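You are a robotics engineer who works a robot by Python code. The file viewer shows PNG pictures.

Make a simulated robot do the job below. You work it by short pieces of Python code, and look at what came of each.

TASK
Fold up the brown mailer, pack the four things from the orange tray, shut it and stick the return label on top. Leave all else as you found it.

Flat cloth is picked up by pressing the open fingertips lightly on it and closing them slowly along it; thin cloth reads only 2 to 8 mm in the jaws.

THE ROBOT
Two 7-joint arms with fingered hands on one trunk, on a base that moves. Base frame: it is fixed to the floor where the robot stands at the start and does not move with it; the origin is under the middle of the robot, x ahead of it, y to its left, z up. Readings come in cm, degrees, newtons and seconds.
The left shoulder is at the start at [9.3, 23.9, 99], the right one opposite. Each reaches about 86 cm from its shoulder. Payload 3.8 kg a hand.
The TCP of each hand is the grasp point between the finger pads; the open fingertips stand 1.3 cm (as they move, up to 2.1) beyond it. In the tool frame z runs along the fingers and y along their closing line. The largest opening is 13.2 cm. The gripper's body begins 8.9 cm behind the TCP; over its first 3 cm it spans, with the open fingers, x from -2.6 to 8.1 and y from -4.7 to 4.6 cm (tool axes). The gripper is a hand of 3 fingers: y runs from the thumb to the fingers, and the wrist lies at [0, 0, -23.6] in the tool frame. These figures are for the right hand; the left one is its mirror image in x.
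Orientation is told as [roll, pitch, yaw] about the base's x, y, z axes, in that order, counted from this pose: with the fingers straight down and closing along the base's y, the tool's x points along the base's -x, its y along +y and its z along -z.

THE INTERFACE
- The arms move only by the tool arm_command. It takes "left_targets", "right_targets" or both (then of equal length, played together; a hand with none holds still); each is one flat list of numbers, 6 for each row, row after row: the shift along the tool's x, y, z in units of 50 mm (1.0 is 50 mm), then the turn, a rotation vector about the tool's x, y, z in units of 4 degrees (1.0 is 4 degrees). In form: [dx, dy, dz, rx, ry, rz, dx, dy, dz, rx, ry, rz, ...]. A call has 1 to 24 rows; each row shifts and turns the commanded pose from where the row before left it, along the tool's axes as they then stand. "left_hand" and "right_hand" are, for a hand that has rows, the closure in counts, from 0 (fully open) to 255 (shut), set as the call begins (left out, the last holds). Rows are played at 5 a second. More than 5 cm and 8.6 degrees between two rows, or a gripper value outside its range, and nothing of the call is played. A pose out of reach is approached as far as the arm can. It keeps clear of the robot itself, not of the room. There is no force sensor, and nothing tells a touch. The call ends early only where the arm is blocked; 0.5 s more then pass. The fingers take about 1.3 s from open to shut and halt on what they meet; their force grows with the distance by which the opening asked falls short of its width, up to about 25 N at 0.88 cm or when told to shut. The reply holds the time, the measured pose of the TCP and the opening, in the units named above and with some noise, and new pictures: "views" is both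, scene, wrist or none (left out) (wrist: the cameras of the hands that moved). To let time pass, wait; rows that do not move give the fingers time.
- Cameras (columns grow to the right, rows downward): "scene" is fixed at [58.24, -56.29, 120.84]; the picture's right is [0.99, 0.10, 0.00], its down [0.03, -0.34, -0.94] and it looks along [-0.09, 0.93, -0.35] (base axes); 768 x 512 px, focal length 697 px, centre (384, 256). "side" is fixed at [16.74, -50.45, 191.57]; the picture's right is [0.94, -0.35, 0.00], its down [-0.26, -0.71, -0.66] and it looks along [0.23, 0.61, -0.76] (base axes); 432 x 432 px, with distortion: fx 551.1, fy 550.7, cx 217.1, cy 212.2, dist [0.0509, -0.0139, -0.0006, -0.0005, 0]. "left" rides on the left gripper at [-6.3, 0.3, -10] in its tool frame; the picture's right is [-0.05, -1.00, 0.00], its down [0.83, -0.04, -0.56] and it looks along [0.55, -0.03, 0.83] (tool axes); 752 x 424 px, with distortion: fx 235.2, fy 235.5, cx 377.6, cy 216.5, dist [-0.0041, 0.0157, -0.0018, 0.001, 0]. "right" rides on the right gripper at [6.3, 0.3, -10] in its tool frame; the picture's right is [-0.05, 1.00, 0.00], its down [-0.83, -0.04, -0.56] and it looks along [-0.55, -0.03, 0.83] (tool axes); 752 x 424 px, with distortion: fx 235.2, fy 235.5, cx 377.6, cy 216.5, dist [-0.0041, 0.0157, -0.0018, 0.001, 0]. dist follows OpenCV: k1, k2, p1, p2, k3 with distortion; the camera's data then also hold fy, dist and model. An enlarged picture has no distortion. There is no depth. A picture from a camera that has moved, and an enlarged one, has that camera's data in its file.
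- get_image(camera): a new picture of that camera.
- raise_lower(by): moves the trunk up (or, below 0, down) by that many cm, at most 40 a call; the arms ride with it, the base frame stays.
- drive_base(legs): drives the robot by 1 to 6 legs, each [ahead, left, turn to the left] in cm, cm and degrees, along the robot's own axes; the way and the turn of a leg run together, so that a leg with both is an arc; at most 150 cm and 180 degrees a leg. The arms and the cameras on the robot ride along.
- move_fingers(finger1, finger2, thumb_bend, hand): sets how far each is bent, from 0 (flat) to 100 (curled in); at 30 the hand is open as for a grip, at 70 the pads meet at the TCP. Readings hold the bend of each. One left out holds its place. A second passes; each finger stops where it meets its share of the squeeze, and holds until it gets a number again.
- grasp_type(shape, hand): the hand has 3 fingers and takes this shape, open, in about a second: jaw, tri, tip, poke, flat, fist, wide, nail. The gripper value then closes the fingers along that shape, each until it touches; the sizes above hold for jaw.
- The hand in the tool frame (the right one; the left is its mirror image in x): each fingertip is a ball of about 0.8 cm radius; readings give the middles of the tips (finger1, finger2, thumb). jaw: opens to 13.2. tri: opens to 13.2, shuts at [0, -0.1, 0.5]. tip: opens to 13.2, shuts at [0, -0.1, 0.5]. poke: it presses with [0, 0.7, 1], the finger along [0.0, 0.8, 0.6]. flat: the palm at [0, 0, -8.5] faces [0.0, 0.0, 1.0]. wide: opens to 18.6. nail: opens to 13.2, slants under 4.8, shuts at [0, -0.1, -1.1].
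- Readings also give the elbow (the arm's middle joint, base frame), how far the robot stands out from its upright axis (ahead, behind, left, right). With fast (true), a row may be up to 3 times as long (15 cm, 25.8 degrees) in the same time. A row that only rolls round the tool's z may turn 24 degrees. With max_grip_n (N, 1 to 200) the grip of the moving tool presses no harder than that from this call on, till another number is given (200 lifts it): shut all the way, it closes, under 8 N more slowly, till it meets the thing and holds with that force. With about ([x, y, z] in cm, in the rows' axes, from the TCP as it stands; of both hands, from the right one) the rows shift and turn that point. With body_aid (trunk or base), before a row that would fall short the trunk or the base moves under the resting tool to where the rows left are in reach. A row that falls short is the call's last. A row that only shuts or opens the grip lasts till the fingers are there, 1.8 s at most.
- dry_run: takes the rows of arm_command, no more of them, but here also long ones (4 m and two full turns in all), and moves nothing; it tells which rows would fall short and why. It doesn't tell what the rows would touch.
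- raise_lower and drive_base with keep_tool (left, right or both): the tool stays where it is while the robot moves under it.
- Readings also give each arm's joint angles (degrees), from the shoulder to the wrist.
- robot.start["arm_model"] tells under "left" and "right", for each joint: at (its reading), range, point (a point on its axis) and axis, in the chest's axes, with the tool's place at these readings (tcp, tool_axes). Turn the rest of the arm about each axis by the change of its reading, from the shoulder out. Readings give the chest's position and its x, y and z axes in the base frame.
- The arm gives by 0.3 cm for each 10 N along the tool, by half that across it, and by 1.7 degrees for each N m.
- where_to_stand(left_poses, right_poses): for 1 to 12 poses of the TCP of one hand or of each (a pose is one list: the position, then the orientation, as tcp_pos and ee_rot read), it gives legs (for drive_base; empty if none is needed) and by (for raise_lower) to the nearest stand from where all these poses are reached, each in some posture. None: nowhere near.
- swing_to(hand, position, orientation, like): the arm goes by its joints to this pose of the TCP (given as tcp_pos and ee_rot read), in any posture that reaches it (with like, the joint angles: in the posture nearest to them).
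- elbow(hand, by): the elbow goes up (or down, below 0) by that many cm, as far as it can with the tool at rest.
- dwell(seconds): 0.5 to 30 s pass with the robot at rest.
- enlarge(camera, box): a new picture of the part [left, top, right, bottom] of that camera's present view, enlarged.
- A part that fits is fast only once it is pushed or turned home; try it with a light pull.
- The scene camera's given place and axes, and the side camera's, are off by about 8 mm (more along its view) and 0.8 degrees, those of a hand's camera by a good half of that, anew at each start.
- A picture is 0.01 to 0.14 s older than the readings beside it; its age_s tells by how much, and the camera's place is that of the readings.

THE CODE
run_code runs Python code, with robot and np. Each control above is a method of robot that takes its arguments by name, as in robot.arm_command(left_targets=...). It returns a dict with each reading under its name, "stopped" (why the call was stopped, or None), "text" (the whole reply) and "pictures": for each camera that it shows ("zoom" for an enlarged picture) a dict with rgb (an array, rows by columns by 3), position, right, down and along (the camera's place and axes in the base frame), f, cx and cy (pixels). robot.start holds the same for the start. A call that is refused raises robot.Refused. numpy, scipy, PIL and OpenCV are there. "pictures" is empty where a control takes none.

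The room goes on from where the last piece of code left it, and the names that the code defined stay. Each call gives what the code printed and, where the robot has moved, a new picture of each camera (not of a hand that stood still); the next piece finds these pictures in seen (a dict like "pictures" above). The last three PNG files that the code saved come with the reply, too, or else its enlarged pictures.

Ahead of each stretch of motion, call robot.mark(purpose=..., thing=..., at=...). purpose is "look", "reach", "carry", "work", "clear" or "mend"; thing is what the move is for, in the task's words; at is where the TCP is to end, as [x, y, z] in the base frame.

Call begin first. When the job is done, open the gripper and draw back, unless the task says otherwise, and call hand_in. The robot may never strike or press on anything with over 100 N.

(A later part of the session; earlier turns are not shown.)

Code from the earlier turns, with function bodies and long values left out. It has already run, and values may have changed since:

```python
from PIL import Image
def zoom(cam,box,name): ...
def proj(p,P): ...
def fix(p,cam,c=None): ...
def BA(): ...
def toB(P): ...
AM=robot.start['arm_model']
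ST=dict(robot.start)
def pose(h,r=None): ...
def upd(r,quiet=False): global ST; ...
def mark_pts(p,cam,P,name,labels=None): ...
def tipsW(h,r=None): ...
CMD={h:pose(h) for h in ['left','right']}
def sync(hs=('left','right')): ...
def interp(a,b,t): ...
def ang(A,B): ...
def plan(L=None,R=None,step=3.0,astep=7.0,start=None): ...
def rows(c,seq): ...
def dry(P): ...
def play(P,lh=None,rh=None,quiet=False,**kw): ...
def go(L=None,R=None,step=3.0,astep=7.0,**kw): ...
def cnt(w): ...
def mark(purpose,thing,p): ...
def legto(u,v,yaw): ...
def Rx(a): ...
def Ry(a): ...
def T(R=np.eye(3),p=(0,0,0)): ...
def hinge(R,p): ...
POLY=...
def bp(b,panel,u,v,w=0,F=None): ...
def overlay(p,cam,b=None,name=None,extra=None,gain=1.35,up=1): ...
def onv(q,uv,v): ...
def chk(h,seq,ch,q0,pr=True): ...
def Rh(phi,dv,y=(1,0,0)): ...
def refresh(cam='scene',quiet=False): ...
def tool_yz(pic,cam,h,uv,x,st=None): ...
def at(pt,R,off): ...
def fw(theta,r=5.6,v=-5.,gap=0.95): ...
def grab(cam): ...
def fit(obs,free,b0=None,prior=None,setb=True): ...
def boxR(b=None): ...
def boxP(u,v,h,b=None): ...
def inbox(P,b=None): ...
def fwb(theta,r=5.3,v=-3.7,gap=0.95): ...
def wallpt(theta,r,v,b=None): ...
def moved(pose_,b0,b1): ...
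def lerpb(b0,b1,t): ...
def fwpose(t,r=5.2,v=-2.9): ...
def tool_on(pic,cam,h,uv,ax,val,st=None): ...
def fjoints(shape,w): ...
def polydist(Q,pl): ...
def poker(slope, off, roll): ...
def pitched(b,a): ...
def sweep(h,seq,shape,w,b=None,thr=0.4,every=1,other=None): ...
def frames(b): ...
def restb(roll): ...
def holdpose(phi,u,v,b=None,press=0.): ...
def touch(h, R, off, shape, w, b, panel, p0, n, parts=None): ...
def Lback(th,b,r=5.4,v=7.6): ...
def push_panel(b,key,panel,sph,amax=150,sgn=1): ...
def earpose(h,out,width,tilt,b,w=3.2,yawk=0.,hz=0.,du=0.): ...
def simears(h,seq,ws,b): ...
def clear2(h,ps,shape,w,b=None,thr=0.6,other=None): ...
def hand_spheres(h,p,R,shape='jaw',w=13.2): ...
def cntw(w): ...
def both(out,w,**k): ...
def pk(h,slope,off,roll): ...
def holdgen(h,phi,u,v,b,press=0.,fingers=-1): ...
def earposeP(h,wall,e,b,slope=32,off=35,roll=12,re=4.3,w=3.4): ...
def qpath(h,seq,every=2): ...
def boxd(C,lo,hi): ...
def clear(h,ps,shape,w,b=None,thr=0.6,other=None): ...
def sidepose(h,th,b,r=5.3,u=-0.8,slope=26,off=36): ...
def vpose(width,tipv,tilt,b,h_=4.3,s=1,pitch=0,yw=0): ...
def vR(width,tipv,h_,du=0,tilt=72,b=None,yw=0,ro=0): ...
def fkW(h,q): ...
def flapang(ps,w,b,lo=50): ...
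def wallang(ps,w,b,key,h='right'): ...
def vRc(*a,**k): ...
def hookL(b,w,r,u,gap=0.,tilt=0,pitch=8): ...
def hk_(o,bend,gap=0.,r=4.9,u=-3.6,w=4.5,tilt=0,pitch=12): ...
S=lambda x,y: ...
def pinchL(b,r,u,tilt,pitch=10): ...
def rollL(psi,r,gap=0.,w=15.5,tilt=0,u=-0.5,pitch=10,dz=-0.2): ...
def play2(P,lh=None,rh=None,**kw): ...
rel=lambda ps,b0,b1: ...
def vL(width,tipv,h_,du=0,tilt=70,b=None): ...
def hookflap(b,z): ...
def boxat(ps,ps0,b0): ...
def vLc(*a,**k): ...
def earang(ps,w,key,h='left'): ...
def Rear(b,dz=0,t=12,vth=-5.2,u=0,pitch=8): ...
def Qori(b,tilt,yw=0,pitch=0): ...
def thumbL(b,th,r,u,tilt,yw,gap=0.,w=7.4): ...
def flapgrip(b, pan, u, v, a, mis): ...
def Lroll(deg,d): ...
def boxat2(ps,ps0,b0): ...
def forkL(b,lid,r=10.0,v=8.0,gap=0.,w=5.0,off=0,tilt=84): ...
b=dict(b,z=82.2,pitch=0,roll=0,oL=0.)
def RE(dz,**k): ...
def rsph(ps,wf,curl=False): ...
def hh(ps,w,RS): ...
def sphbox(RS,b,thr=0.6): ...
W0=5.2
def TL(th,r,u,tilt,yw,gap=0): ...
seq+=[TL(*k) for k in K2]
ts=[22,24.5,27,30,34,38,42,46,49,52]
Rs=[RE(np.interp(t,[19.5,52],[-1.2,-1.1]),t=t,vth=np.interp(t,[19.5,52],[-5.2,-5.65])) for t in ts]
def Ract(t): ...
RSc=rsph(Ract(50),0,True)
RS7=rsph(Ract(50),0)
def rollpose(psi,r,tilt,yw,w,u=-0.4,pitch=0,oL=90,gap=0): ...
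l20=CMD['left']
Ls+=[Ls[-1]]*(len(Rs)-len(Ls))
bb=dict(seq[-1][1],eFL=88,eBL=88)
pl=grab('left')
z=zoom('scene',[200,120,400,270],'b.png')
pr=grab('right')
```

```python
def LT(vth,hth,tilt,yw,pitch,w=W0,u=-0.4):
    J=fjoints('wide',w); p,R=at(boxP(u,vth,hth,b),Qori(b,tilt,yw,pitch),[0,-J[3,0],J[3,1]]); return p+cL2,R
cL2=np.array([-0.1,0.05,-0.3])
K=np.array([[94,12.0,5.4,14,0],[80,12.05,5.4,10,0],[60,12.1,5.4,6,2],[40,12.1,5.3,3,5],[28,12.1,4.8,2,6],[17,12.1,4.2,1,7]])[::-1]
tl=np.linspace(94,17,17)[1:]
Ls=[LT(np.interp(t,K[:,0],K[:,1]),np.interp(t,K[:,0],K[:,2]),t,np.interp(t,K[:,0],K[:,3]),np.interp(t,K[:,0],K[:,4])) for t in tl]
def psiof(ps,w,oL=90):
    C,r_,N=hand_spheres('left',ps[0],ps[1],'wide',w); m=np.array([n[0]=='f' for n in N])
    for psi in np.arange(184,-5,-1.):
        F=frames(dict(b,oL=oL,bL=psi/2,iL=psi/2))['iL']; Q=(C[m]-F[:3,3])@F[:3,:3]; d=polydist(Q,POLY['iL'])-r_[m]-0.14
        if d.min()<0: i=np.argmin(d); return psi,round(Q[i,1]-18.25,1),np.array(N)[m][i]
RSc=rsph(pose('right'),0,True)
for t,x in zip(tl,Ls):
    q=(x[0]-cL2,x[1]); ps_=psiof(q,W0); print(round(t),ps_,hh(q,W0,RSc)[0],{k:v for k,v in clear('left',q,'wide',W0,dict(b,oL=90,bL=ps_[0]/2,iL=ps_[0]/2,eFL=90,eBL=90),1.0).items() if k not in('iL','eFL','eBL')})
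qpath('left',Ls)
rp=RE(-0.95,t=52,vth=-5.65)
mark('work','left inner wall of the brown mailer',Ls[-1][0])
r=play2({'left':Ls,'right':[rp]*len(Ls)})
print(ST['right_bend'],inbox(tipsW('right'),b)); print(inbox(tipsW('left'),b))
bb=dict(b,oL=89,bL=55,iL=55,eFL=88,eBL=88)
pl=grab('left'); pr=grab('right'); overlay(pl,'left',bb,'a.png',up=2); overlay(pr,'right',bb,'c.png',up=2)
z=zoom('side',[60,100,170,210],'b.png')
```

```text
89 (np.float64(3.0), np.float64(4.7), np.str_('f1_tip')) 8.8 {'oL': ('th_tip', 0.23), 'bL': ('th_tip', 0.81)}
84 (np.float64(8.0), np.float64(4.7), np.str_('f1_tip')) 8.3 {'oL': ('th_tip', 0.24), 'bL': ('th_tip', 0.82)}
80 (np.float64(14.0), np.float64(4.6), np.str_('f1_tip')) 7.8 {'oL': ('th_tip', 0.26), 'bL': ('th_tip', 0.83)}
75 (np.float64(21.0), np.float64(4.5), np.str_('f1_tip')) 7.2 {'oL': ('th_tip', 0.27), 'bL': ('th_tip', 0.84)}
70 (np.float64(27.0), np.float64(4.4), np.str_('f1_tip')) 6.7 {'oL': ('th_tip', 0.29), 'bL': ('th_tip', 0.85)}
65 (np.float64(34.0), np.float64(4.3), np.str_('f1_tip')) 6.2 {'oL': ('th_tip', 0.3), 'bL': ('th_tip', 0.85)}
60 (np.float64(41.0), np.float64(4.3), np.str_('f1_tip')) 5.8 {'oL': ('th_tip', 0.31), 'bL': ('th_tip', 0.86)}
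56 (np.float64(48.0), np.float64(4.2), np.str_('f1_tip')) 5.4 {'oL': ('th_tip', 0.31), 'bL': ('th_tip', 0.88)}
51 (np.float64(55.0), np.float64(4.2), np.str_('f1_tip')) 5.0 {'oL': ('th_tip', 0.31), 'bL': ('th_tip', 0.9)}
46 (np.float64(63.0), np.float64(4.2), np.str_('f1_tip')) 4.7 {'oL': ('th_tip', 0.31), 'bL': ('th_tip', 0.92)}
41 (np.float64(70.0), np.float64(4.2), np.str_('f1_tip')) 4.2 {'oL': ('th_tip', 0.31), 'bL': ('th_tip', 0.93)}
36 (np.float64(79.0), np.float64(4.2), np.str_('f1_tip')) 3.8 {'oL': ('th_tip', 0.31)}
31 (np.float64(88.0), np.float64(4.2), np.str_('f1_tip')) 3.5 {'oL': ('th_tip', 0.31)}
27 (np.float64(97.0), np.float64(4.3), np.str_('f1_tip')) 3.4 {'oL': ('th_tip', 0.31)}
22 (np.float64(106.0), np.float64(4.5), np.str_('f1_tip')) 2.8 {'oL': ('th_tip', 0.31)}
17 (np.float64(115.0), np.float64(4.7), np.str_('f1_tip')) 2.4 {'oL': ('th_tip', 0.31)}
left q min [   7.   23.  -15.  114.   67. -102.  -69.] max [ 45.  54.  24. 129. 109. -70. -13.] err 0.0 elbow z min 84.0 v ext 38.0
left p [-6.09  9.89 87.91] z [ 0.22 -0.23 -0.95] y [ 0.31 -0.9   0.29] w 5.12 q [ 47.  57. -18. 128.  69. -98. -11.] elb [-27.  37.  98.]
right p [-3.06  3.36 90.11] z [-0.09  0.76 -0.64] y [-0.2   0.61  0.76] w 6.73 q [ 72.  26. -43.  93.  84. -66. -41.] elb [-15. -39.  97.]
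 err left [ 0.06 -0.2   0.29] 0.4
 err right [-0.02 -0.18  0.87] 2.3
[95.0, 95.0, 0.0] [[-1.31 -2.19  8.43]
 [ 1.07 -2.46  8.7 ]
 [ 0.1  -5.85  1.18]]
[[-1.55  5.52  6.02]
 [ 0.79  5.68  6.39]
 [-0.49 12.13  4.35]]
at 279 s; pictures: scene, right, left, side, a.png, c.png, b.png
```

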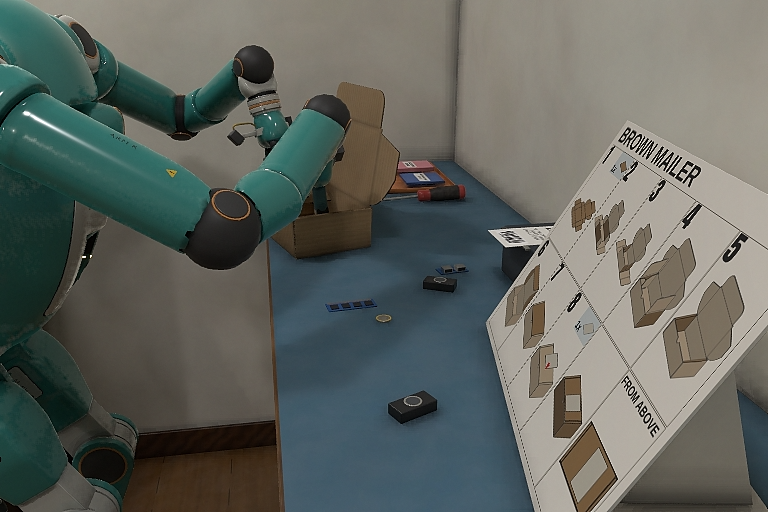

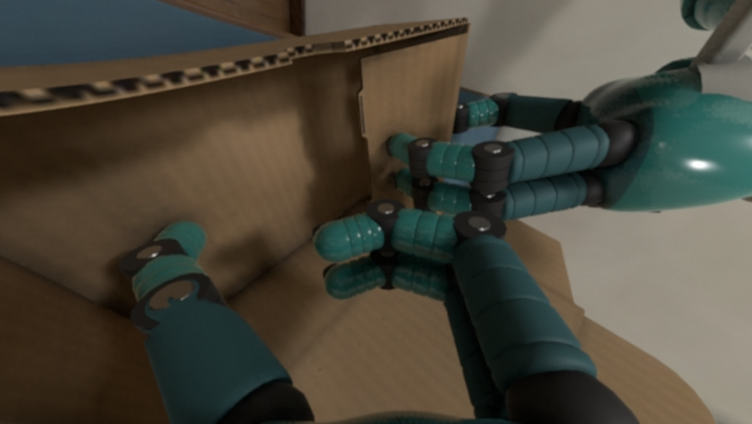

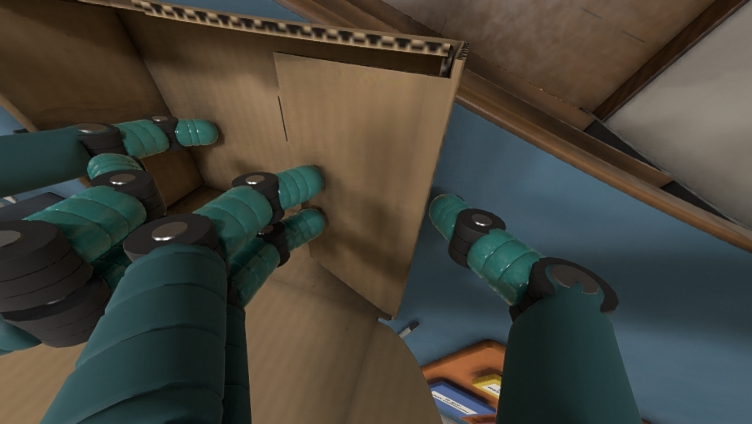

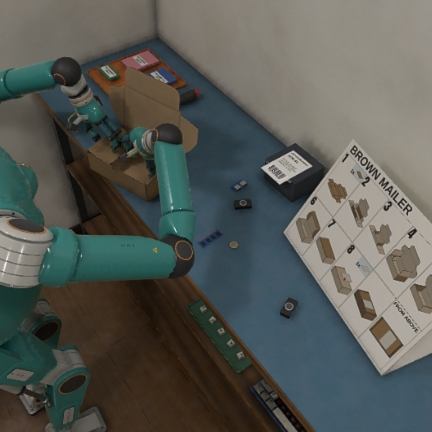

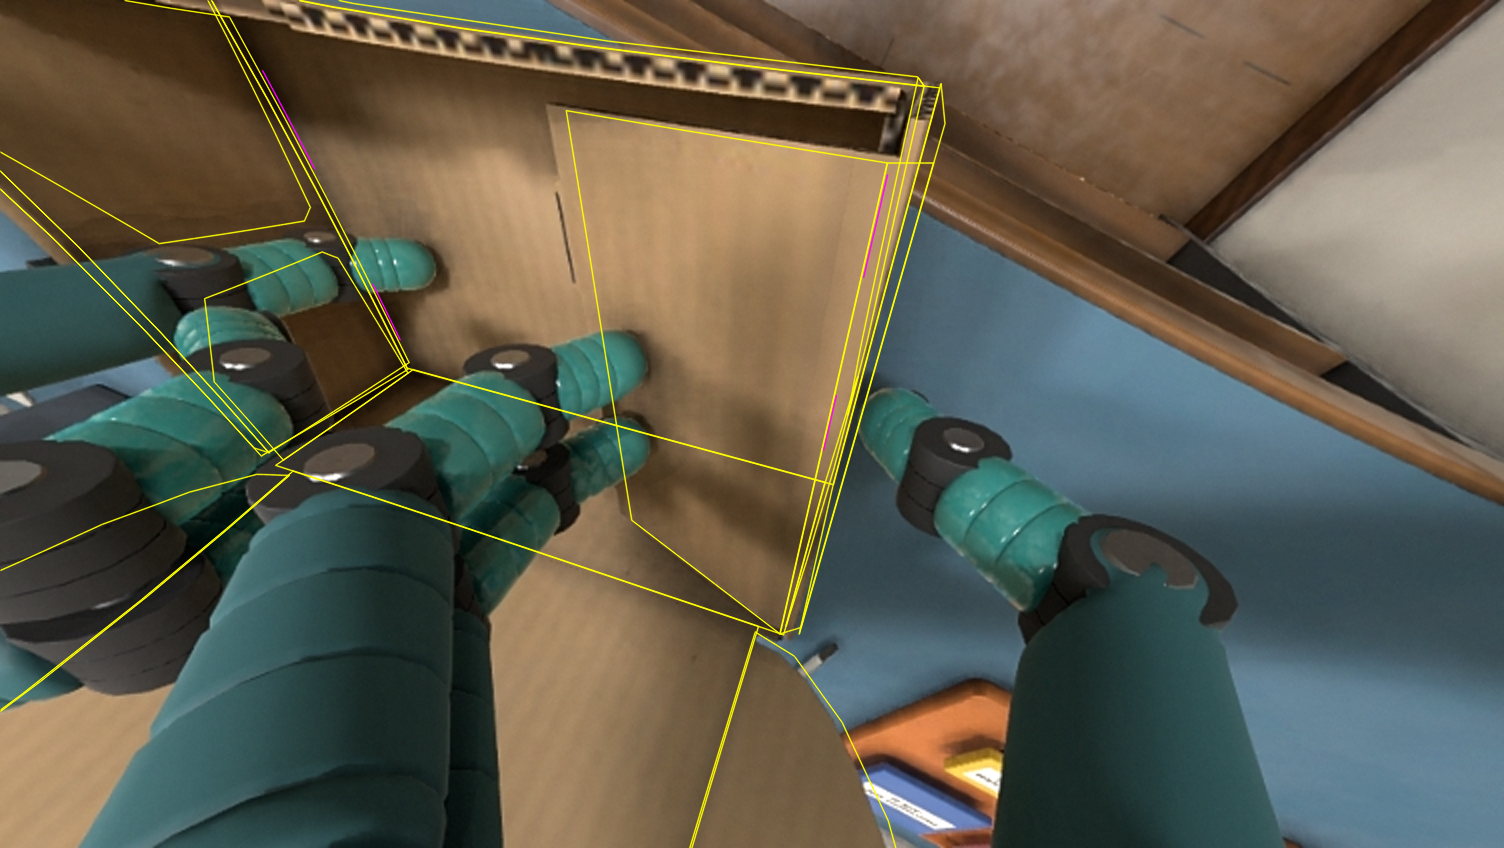

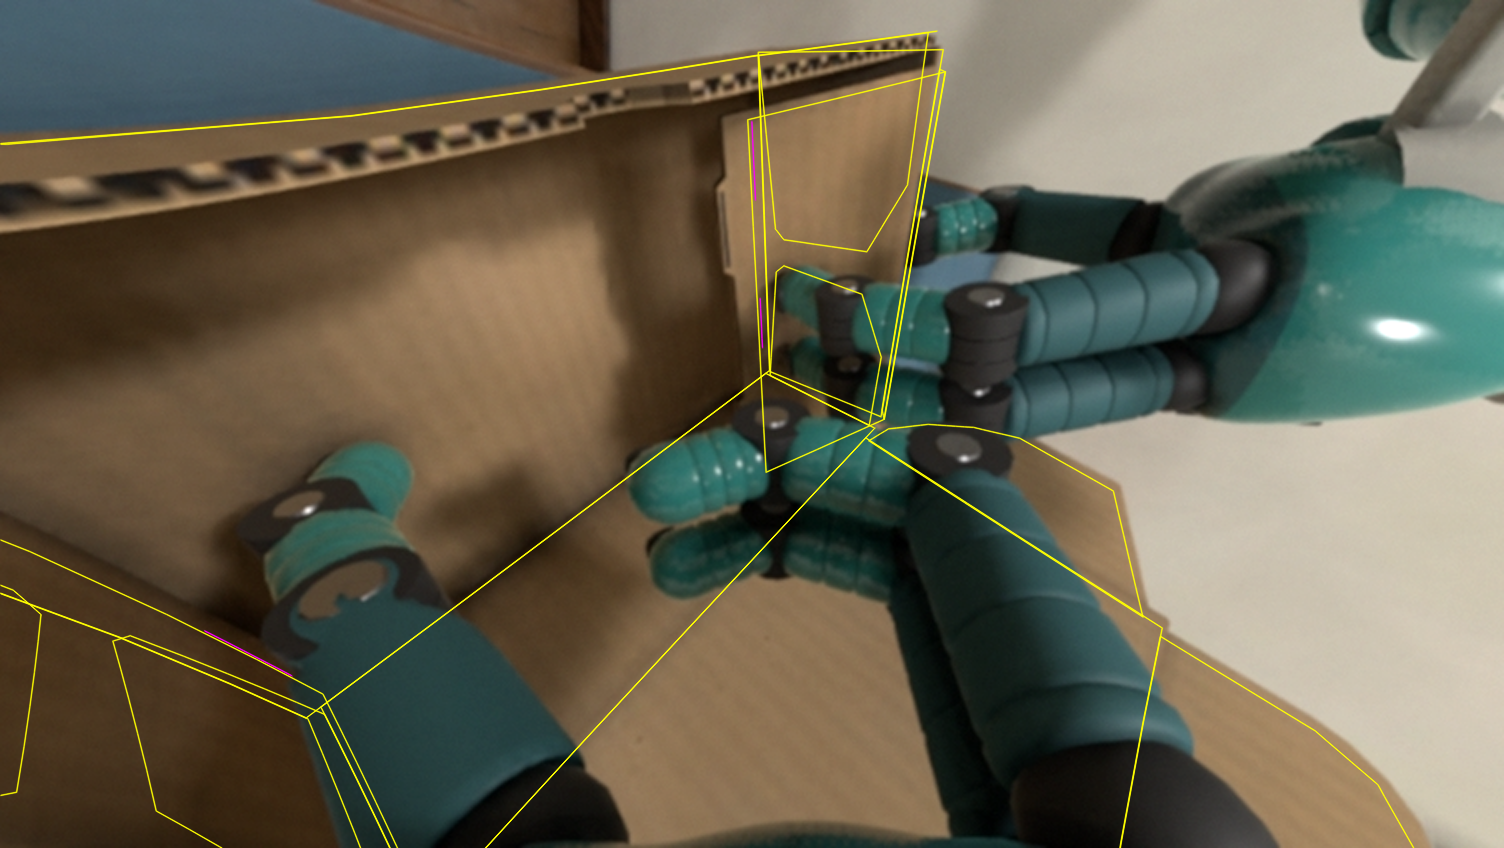

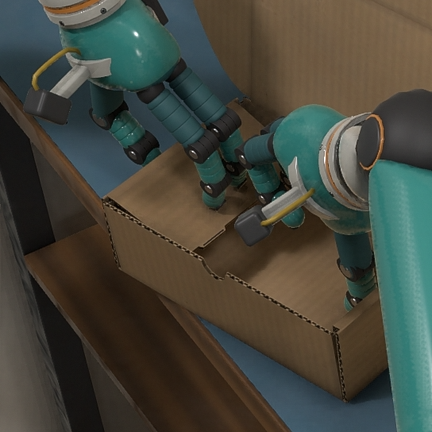

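```python
print(np.array(AM['left']['range']).round(0).tolist())
cL2=np.array([-0.1,0.15,-0.3])
def LF(f,t,pitch):
    f=np.array(f);t=np.array(t); d=np.linalg.norm(f-t); w=d-1.6; tilt=np.degrees(np.arctan2(f[1]-t[1],t[0]-f[0]))
    return LT(t[0],t[1],tilt,0,pitch,w),w,tilt
steps=[LF((6.28,4.35),(12.1,3.7),8),LF((7.47,3.35),(12.05,3.1),9),LF((8.52,2.85),(11.95,2.8),10),LF((9.2,2.7),(11.8,2.7),10)]
for s in steps: print(inbox(s[0][0]-cL2,b),round(s[1],2),round(s[2],1),hh((s[0][0]-cL2,s[0][1]),s[1],RSc))
qpath('left',[s[0] for s in steps],1)
mark('work','left inner wall of the brown mailer',steps[-1][0][0])
for s in steps[:3]:
    r=play2(plan([s[0]],None,step=0.6,astep=4.5),lh=cntw(s[1]),quiet=True); print(ST['left_width'],inbox(tipsW('left'),b).round(2).tolist())
bb=dict(b,oL=89,bL=84,iL=84,eFL=88,eBL=88)
pl=grab('left'); pr=grab('right'); overlay(pl,'left',bb,'a.png',up=2)
zoom('right',[300,10,520,230],'c.png'); z=zoom('side',[60,100,170,210],'b.png')
```

```text
[[-66.0, 170.0], [-23.0, 147.0], [-147.0, 147.0], [2.0, 144.0], [-164.0, 164.0], [-115.0, 115.0], [-172.0, 172.0]]
[-0.48  9.25  4.57] 4.26 6.4 (2.6, 'f1_m', 'f1_d')
[-0.49  9.79  3.77] 2.99 3.1 (3.2, 'f2_m', 'f1_d')
[-0.5  10.24  3.37] 1.83 0.8 (3.7, 'f2_m', 'f1_d')
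[-0.49 10.5   3.22] 1.0 0.0 (4.0, 'palm', 'f1_m')
left q min [  53.   54.  -31.  126.   60. -110.   -9.] max [  55.   55.  -26.  127.   65. -106.   -8.] err 0.0 elbow z min 99.0 v ext 36.0
4.52 [[-1.7, 6.05, 4.35], [0.73, 6.26, 4.85], [-0.45, 12.15, 3.99]]
3.99 [[-1.66, 6.84, 3.31], [0.7, 7.09, 3.77], [-0.56, 12.23, 3.46]]
2.89 [[-1.75, 8.09, 2.62], [0.71, 8.09, 3.18], [-0.47, 12.13, 3.02]]
at 282 s; pictures: scene, left, side, a.png, c.png, b.png
```

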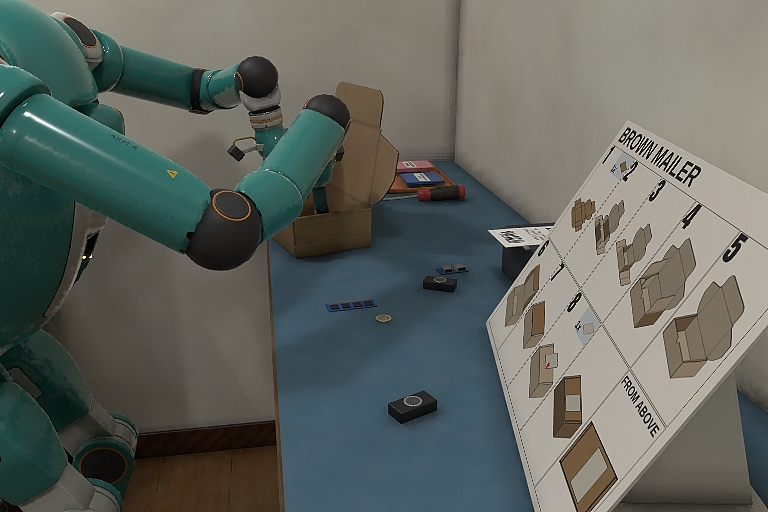

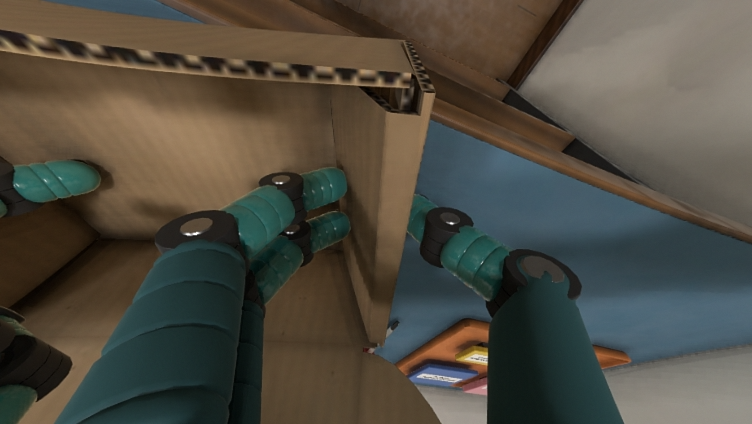

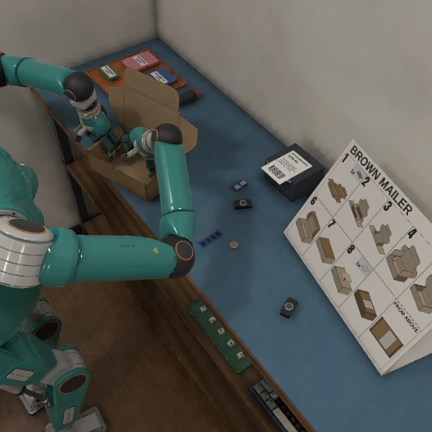

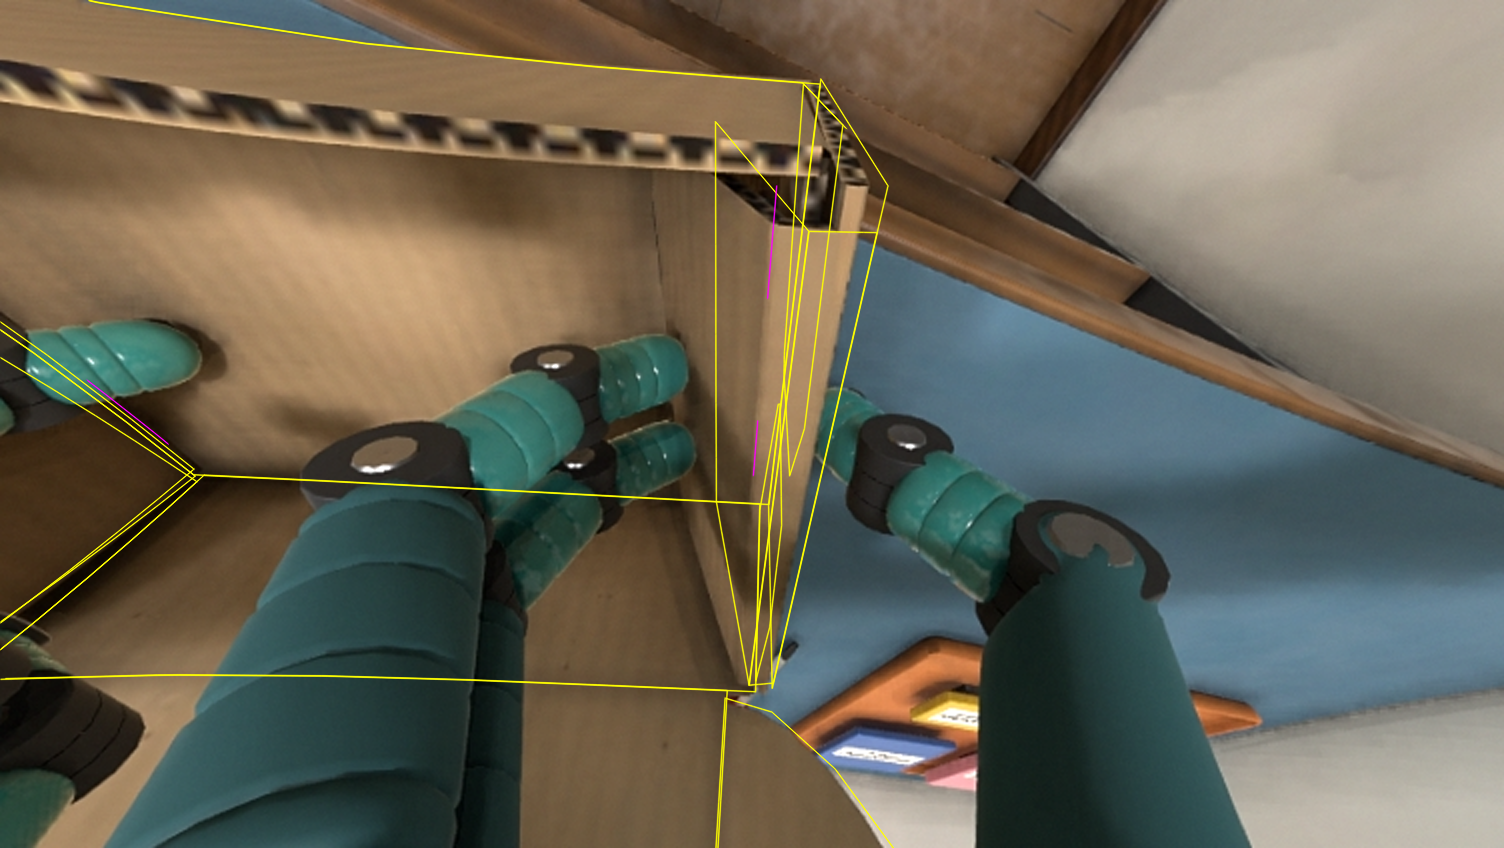

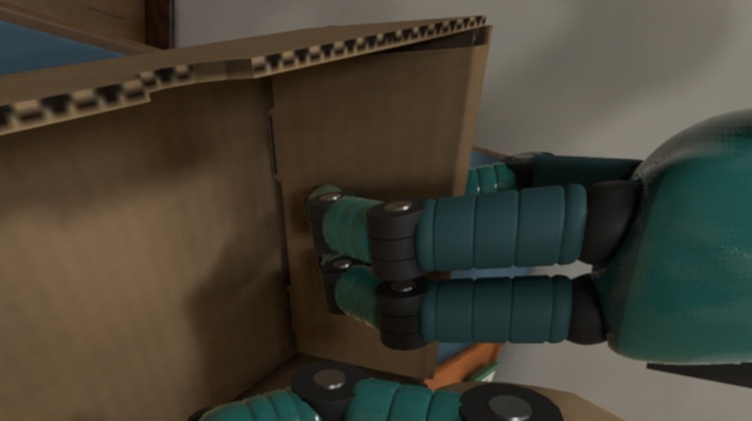

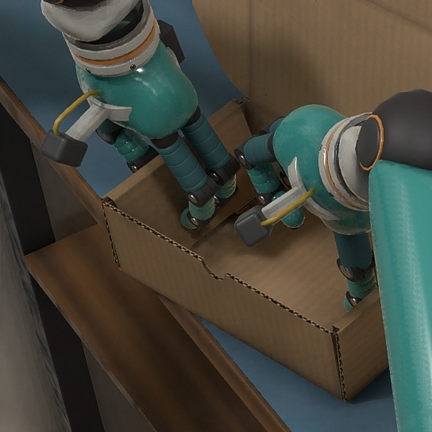

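```python
tg=(steps[3][0][0]+[0,0,0.1],steps[3][0][1])
r=play2({'left':[tg,tg,tg]},lh=cntw(0.6),quiet=True); print(ST['left_width'],inbox(tipsW('left'),b).round(2).tolist())
r=play2({'left':[tg]},lh=255); print(ST['left_width'],inbox(tipsW('left'),b).round(2).tolist())
bb=dict(b,oL=90,bL=90,iL=90,eFL=90,eBL=90)
pl=grab('left'); pr=grab('right'); overlay(pl,'left',bb,'a.png',up=2)
zoom('right',[300,10,520,230],'c.png'); z=zoom('side',[60,100,170,210],'b.png')
```

```text
2.2 [[-1.6, 8.36, 2.71], [0.83, 8.56, 3.06], [-0.42, 11.92, 3.19]]
left p [-6.52 11.28 85.57] z [ 0.17  0.05 -0.98] y [ 0.31 -0.95  0.  ] w 2.16 q [  62.   62.  -42.  127.   66. -101.   -3.] elb [-22.  37. 104.]
right p [-3.07  3.35 90.11] z [-0.09  0.76 -0.64] y [-0.2   0.61  0.76] w 6.71 q [ 72.  26. -43.  93.  84. -66. -41.] elb [-15. -39.  97.]
 err left [ 0.16 -0.31  0.35] 0.3
2.16 [[-1.59, 8.37, 2.7], [0.81, 8.62, 3.24], [-0.46, 11.81, 3.16]]
at 284 s; pictures: scene, left, side, a.png, c.png, b.png
```

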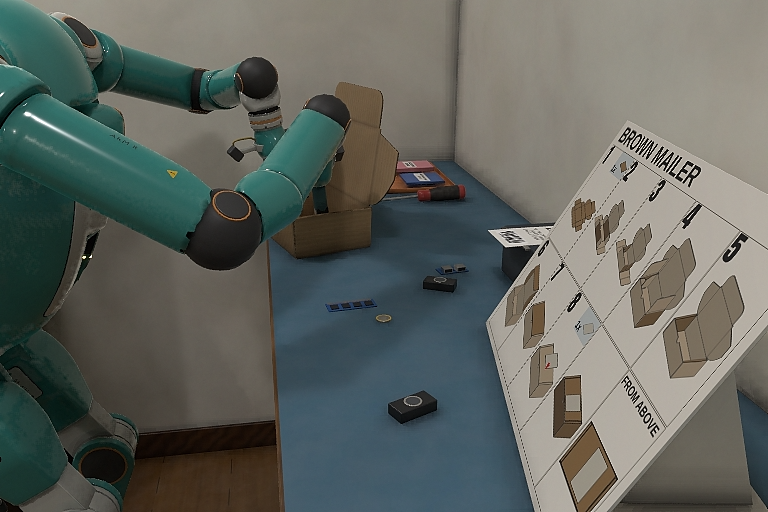

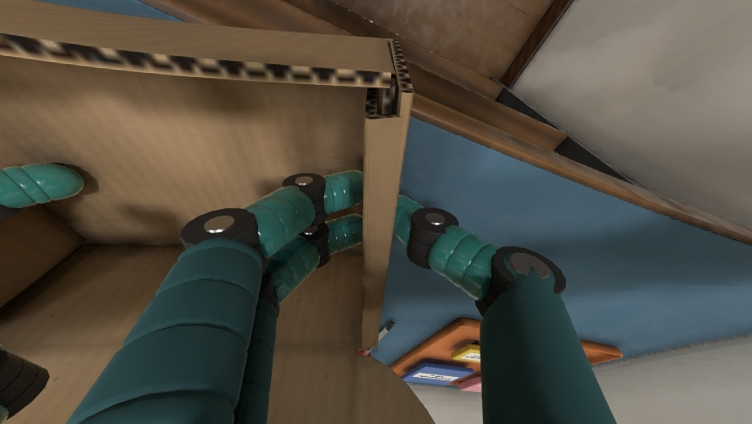

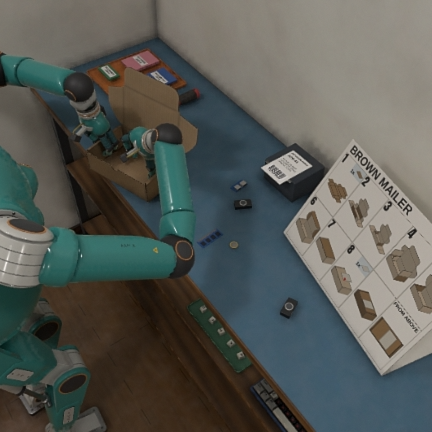

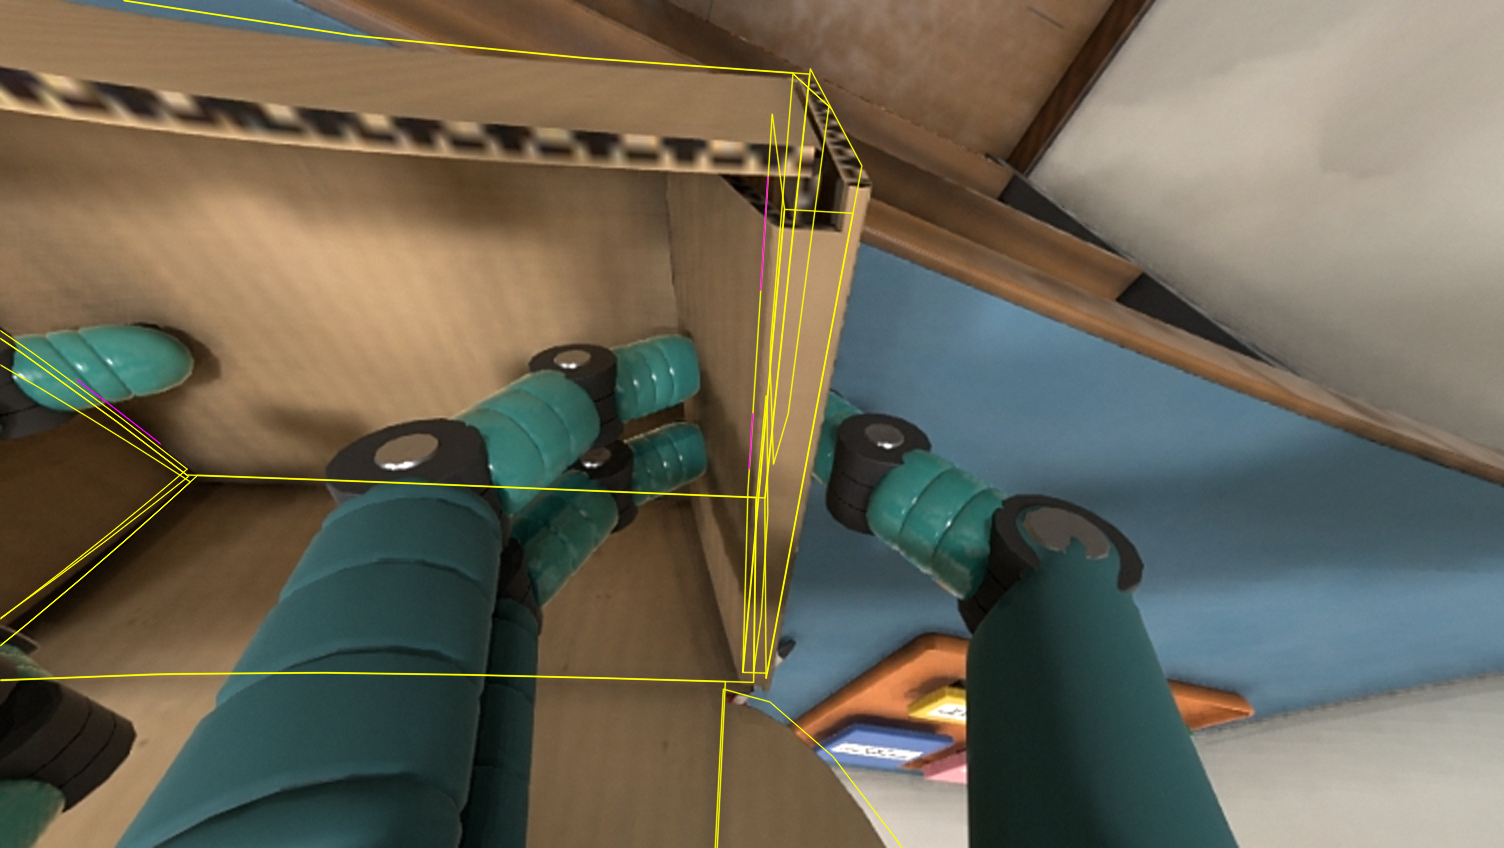

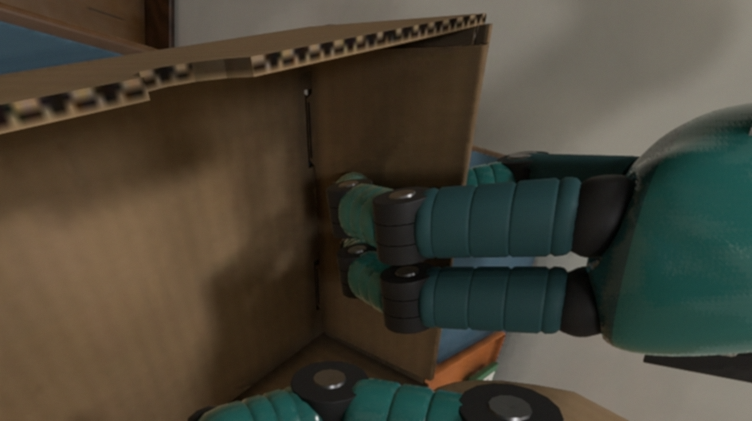

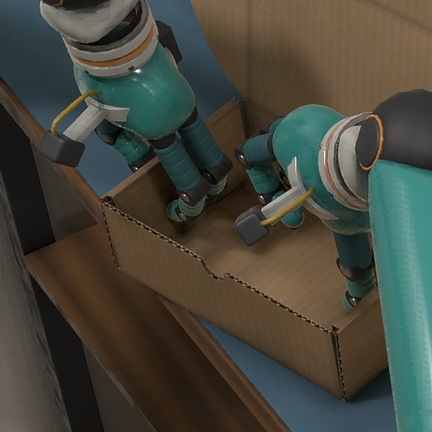

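```python
r=robot.get_image(camera='left'); print(r.get('left_width'),r.get('left_fingertips'),r.get('left_tcp_pos'))
if r.get('left_width') is not None: print(inbox(tipsW('left',r),b))
zoom('right',[345,40,425,120],'a.png'); zoom('right',[345,120,425,200],'c.png'); zoom('left',[310,20,470,130],'b.png')
```

```text
None None None
at 284 s; pictures: a.png, c.png, b.png
```

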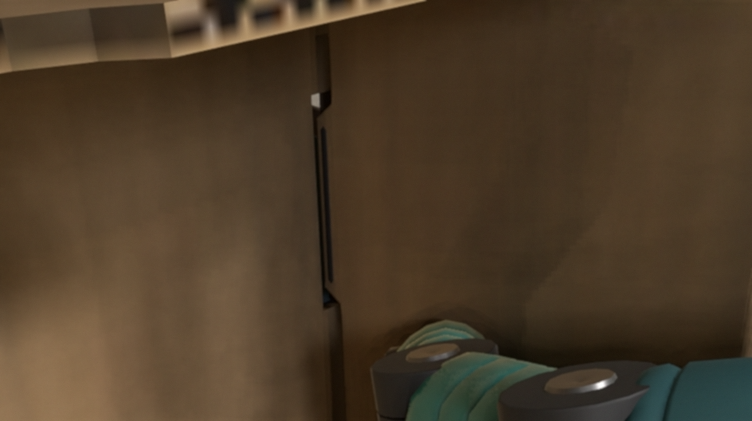

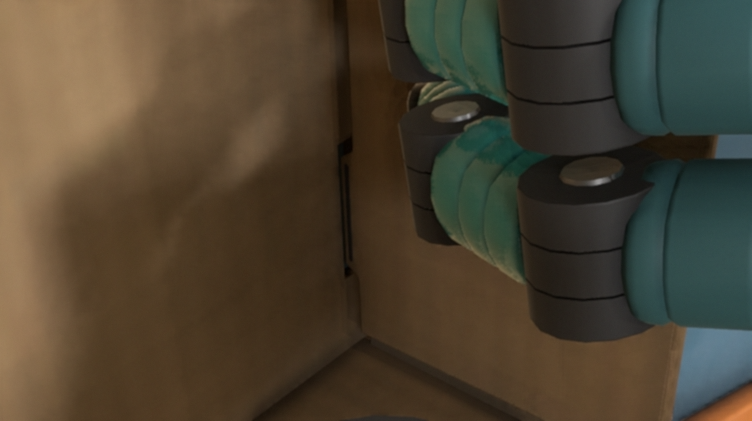

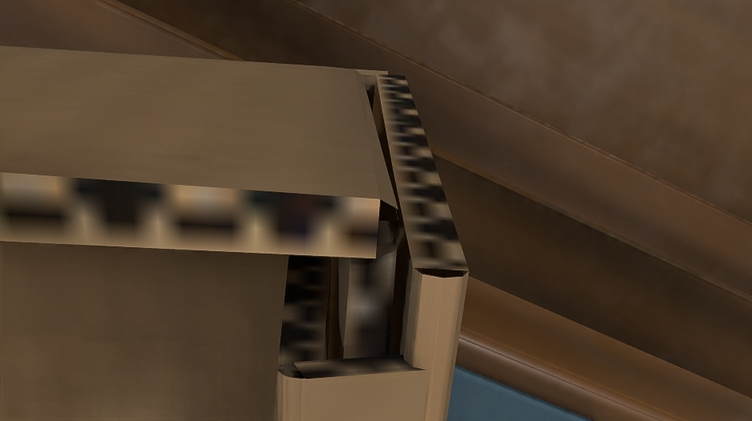

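```python
tg2=(tg[0]+[0,0,-0.8],tg[1])
mark('work','tabs of the left inner wall',tg2[0])
r=play2(plan([tg2],None,step=0.3)); print(ST['left_width'],inbox(tipsW('left'),b).round(2).tolist())
zoom('right',[345,40,425,120],'a.png'); zoom('right',[345,120,425,200],'c.png'); zoom('left',[310,20,470,130],'b.png')
```

```text
left p [-6.74 11.5  85.26] z [ 0.17  0.06 -0.98] y [ 0.31 -0.95 -0.  ] w 1.69 q [  62.   62.  -42.  127.   66. -101.   -3.] elb [-23.  37. 103.]
right p [-3.11  3.38 90.11] z [-0.09  0.76 -0.64] y [-0.2   0.61  0.76] w 6.71 q [ 72.  26. -43.  93.  84. -66. -41.] elb [-15. -39.  97.]
 err left [-0.06 -0.09  0.84] 0.4
1.69 [[-1.78, 9.62, 2.57], [0.58, 9.6, 3.05], [-0.62, 11.72, 3.0]]
at 285 s; pictures: scene, side, a.png, c.png, b.png
```

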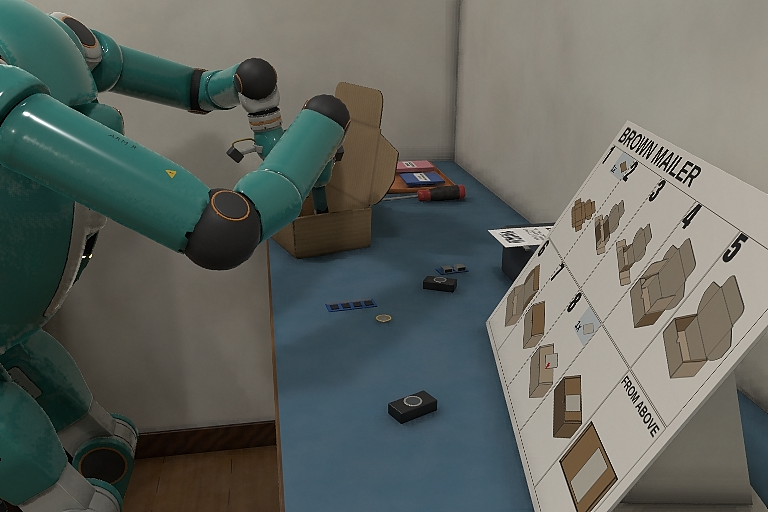

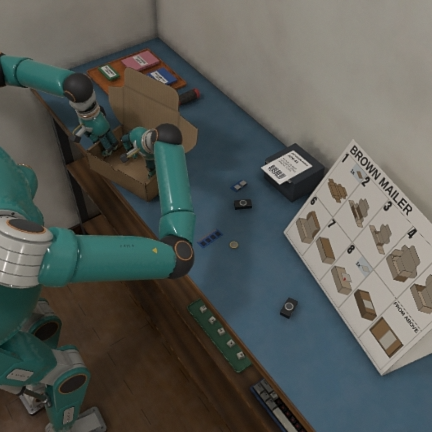

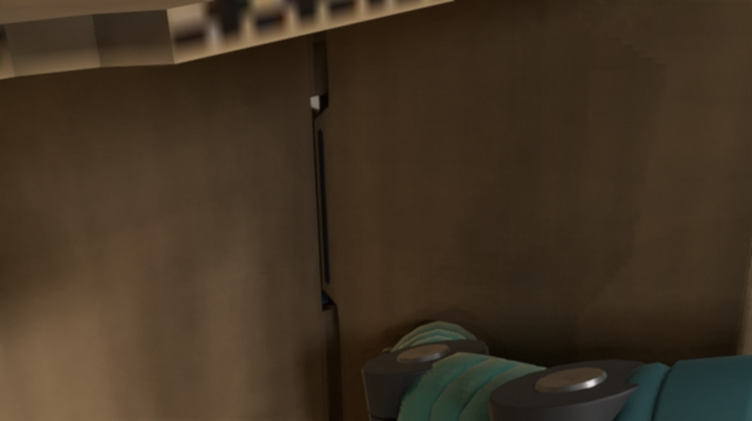

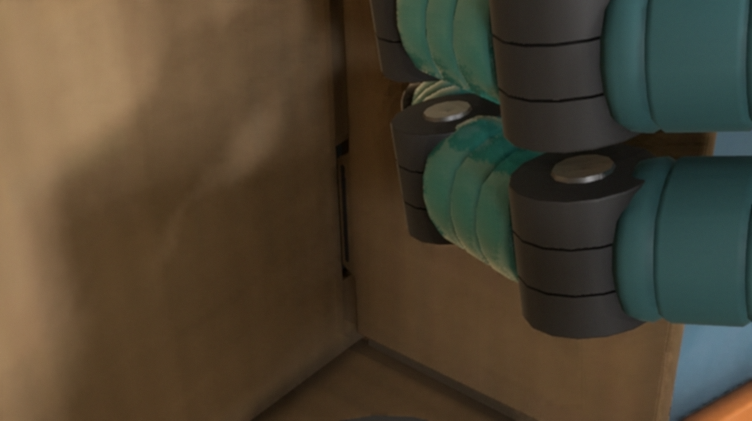

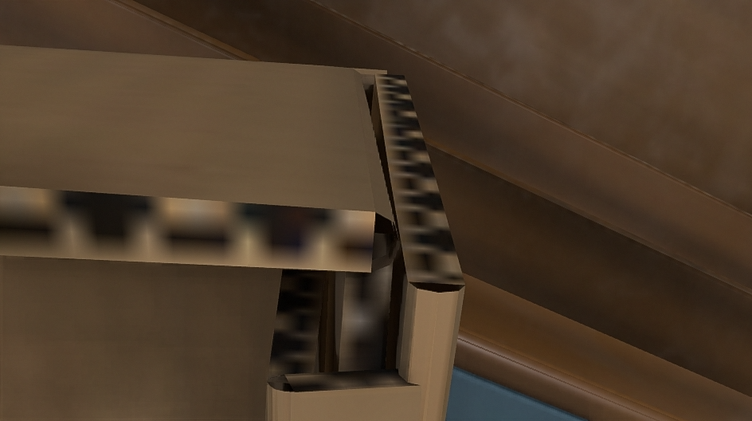

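```python
pr=grab('right'); pl=grab('left')
for nm,p,cam in (('R',pr,'right'),('L',pl,'left')):
    q=fix(p,cam)
    for s in (1,-1):
        print(nm,s,proj(q,toB(np.array([boxP(u,s*10.15,0.14,b) for u in (-4.87,-2.15,2.15,4.87)]))).round(0).tolist())
z=zoom('right',[355,50,405,110],'a.png'); im=np.clip(np.asarray(z['rgb'])*2.2,0,255).astype(np.uint8); Image.fromarray(im).save('a.png')
z=zoom('left',[0,130,130,270],'b.png'); im=np.clip(np.asarray(z['rgb'])*2.2,0,255).astype(np.uint8); Image.fromarray(im).save('b.png')
z=zoom('right',[0,240,200,400],'c.png'); im=np.clip(np.asarray(z['rgb'])*2.2,0,255).astype(np.uint8); Image.fromarray(im).save('c.png')
print(r['text'][:300])
```

```text
R 1 [[374.0, 61.0], [376.0, 100.0], [378.0, 149.0], [379.0, 174.0]]
R -1 [[-242.0, 185.0], [-31.0, 259.0], [97.0, 316.0], [142.0, 339.0]]
L 1 [[375.0, 89.0], [373.0, 147.0], [370.0, 209.0], [369.0, 236.0]]
L -1 [[-312.0, -3.0], [-113.0, 108.0], [20.0, 192.0], [66.0, 225.0]]
t: 285.2
left_tcp_pos: [28.35, 70.02, 85.26]
left_ee_rot: [-0.2, 10.4, -147.2]
left_width: 1.69
left_shape: wide
left_bend: [70.0, 70.0, 66.0]
left_fingertips: [[-1.22, 0.98, 0.27], [1.18, 1.0, 0.22], [-0.01, -1.12, 0.06]]
left_joint angles: [62.0, 62.3, -41.7, 127.2, 65.6, -101.1, -2.9]
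left_elbow:
at 285 s; pictures: a.png, b.png, c.png
```

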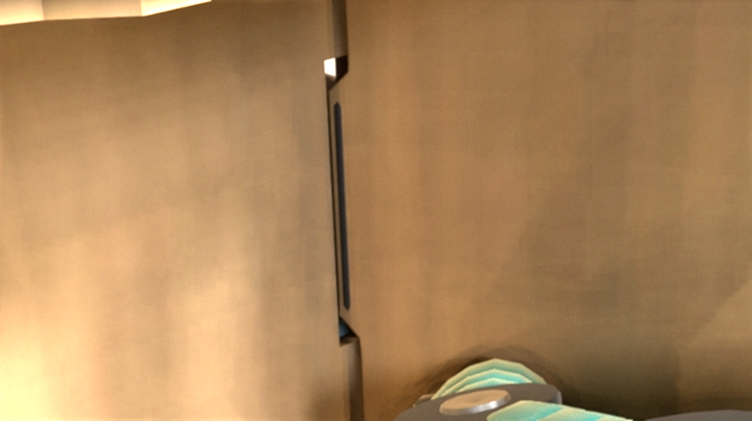

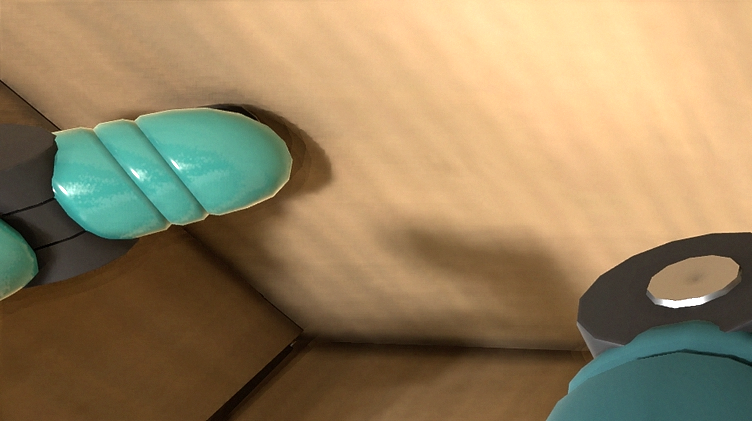

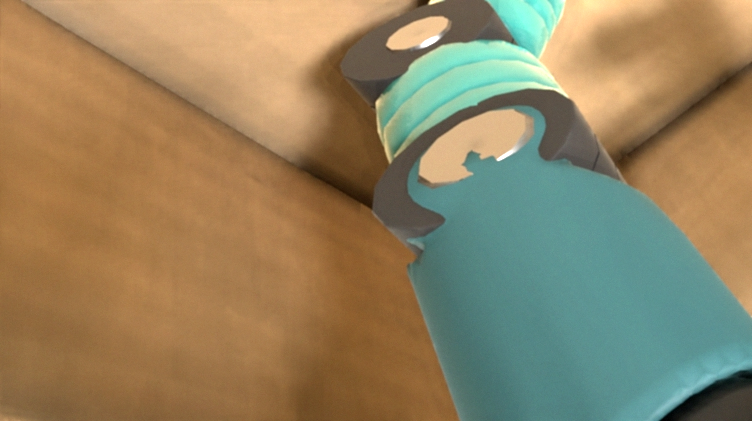

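```python
Rt=boxR(b)@Rx(5)@boxR(b).T@tg2[1]
tg3=(tg2[0]+[0,0,-0.45],Rt)
print('finger dz',((Rt-tg2[1])@[0,1.0,0.3]),'thumb',((Rt-tg2[1])@[0,-1.1,0.1]))
qpath('left',[tg3],1)
r=play2(plan([tg3],None,step=0.25,astep=2.5)); print(ST['left_width'],inbox(tipsW('left'),b).round(2).tolist())
def zb(cam,box,name,g=2.0):
    z=zoom(cam,box,name); Image.fromarray(np.clip(np.asarray(z['rgb'])*g,0,255).astype(np.uint8)).save(name); return z
zb('right',[355,50,405,110],'a.png',2.2); zb('right',[355,135,405,195],'c.png',2.2); zoom('left',[310,20,470,130],'b.png')
```

```text
finger dz [-0.01  0.03 -0.09] thumb [-0.   0.   0.1]
left q min [  64.   59.  -46.  125.   63. -105.   -2.] max [  64.   59.  -46.  125.   63. -105.   -2.] err 0.0 elbow z min 103.0 v ext 36.0
left p [-6.64 11.5  85.14] z [ 0.15  0.14 -0.98] y [ 0.31 -0.95 -0.09] w 1.75 q [  68.   61.  -48.  126.   66. -103.   -1.] elb [-21.  36. 105.]
right p [-3.15  3.35 90.12] z [-0.09  0.77 -0.64] y [-0.2   0.61  0.77] w 6.71 q [ 72.  26. -43.  93.  84. -66. -42.] elb [-15. -40.  97.]
 err left [ 0.05 -0.09  1.17] 0.8
1.75 [[-1.68, 9.62, 2.52], [0.71, 9.71, 2.92], [-0.52, 11.7, 2.98]]
at 286 s; pictures: scene, left, side, a.png, c.png, b.png
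```

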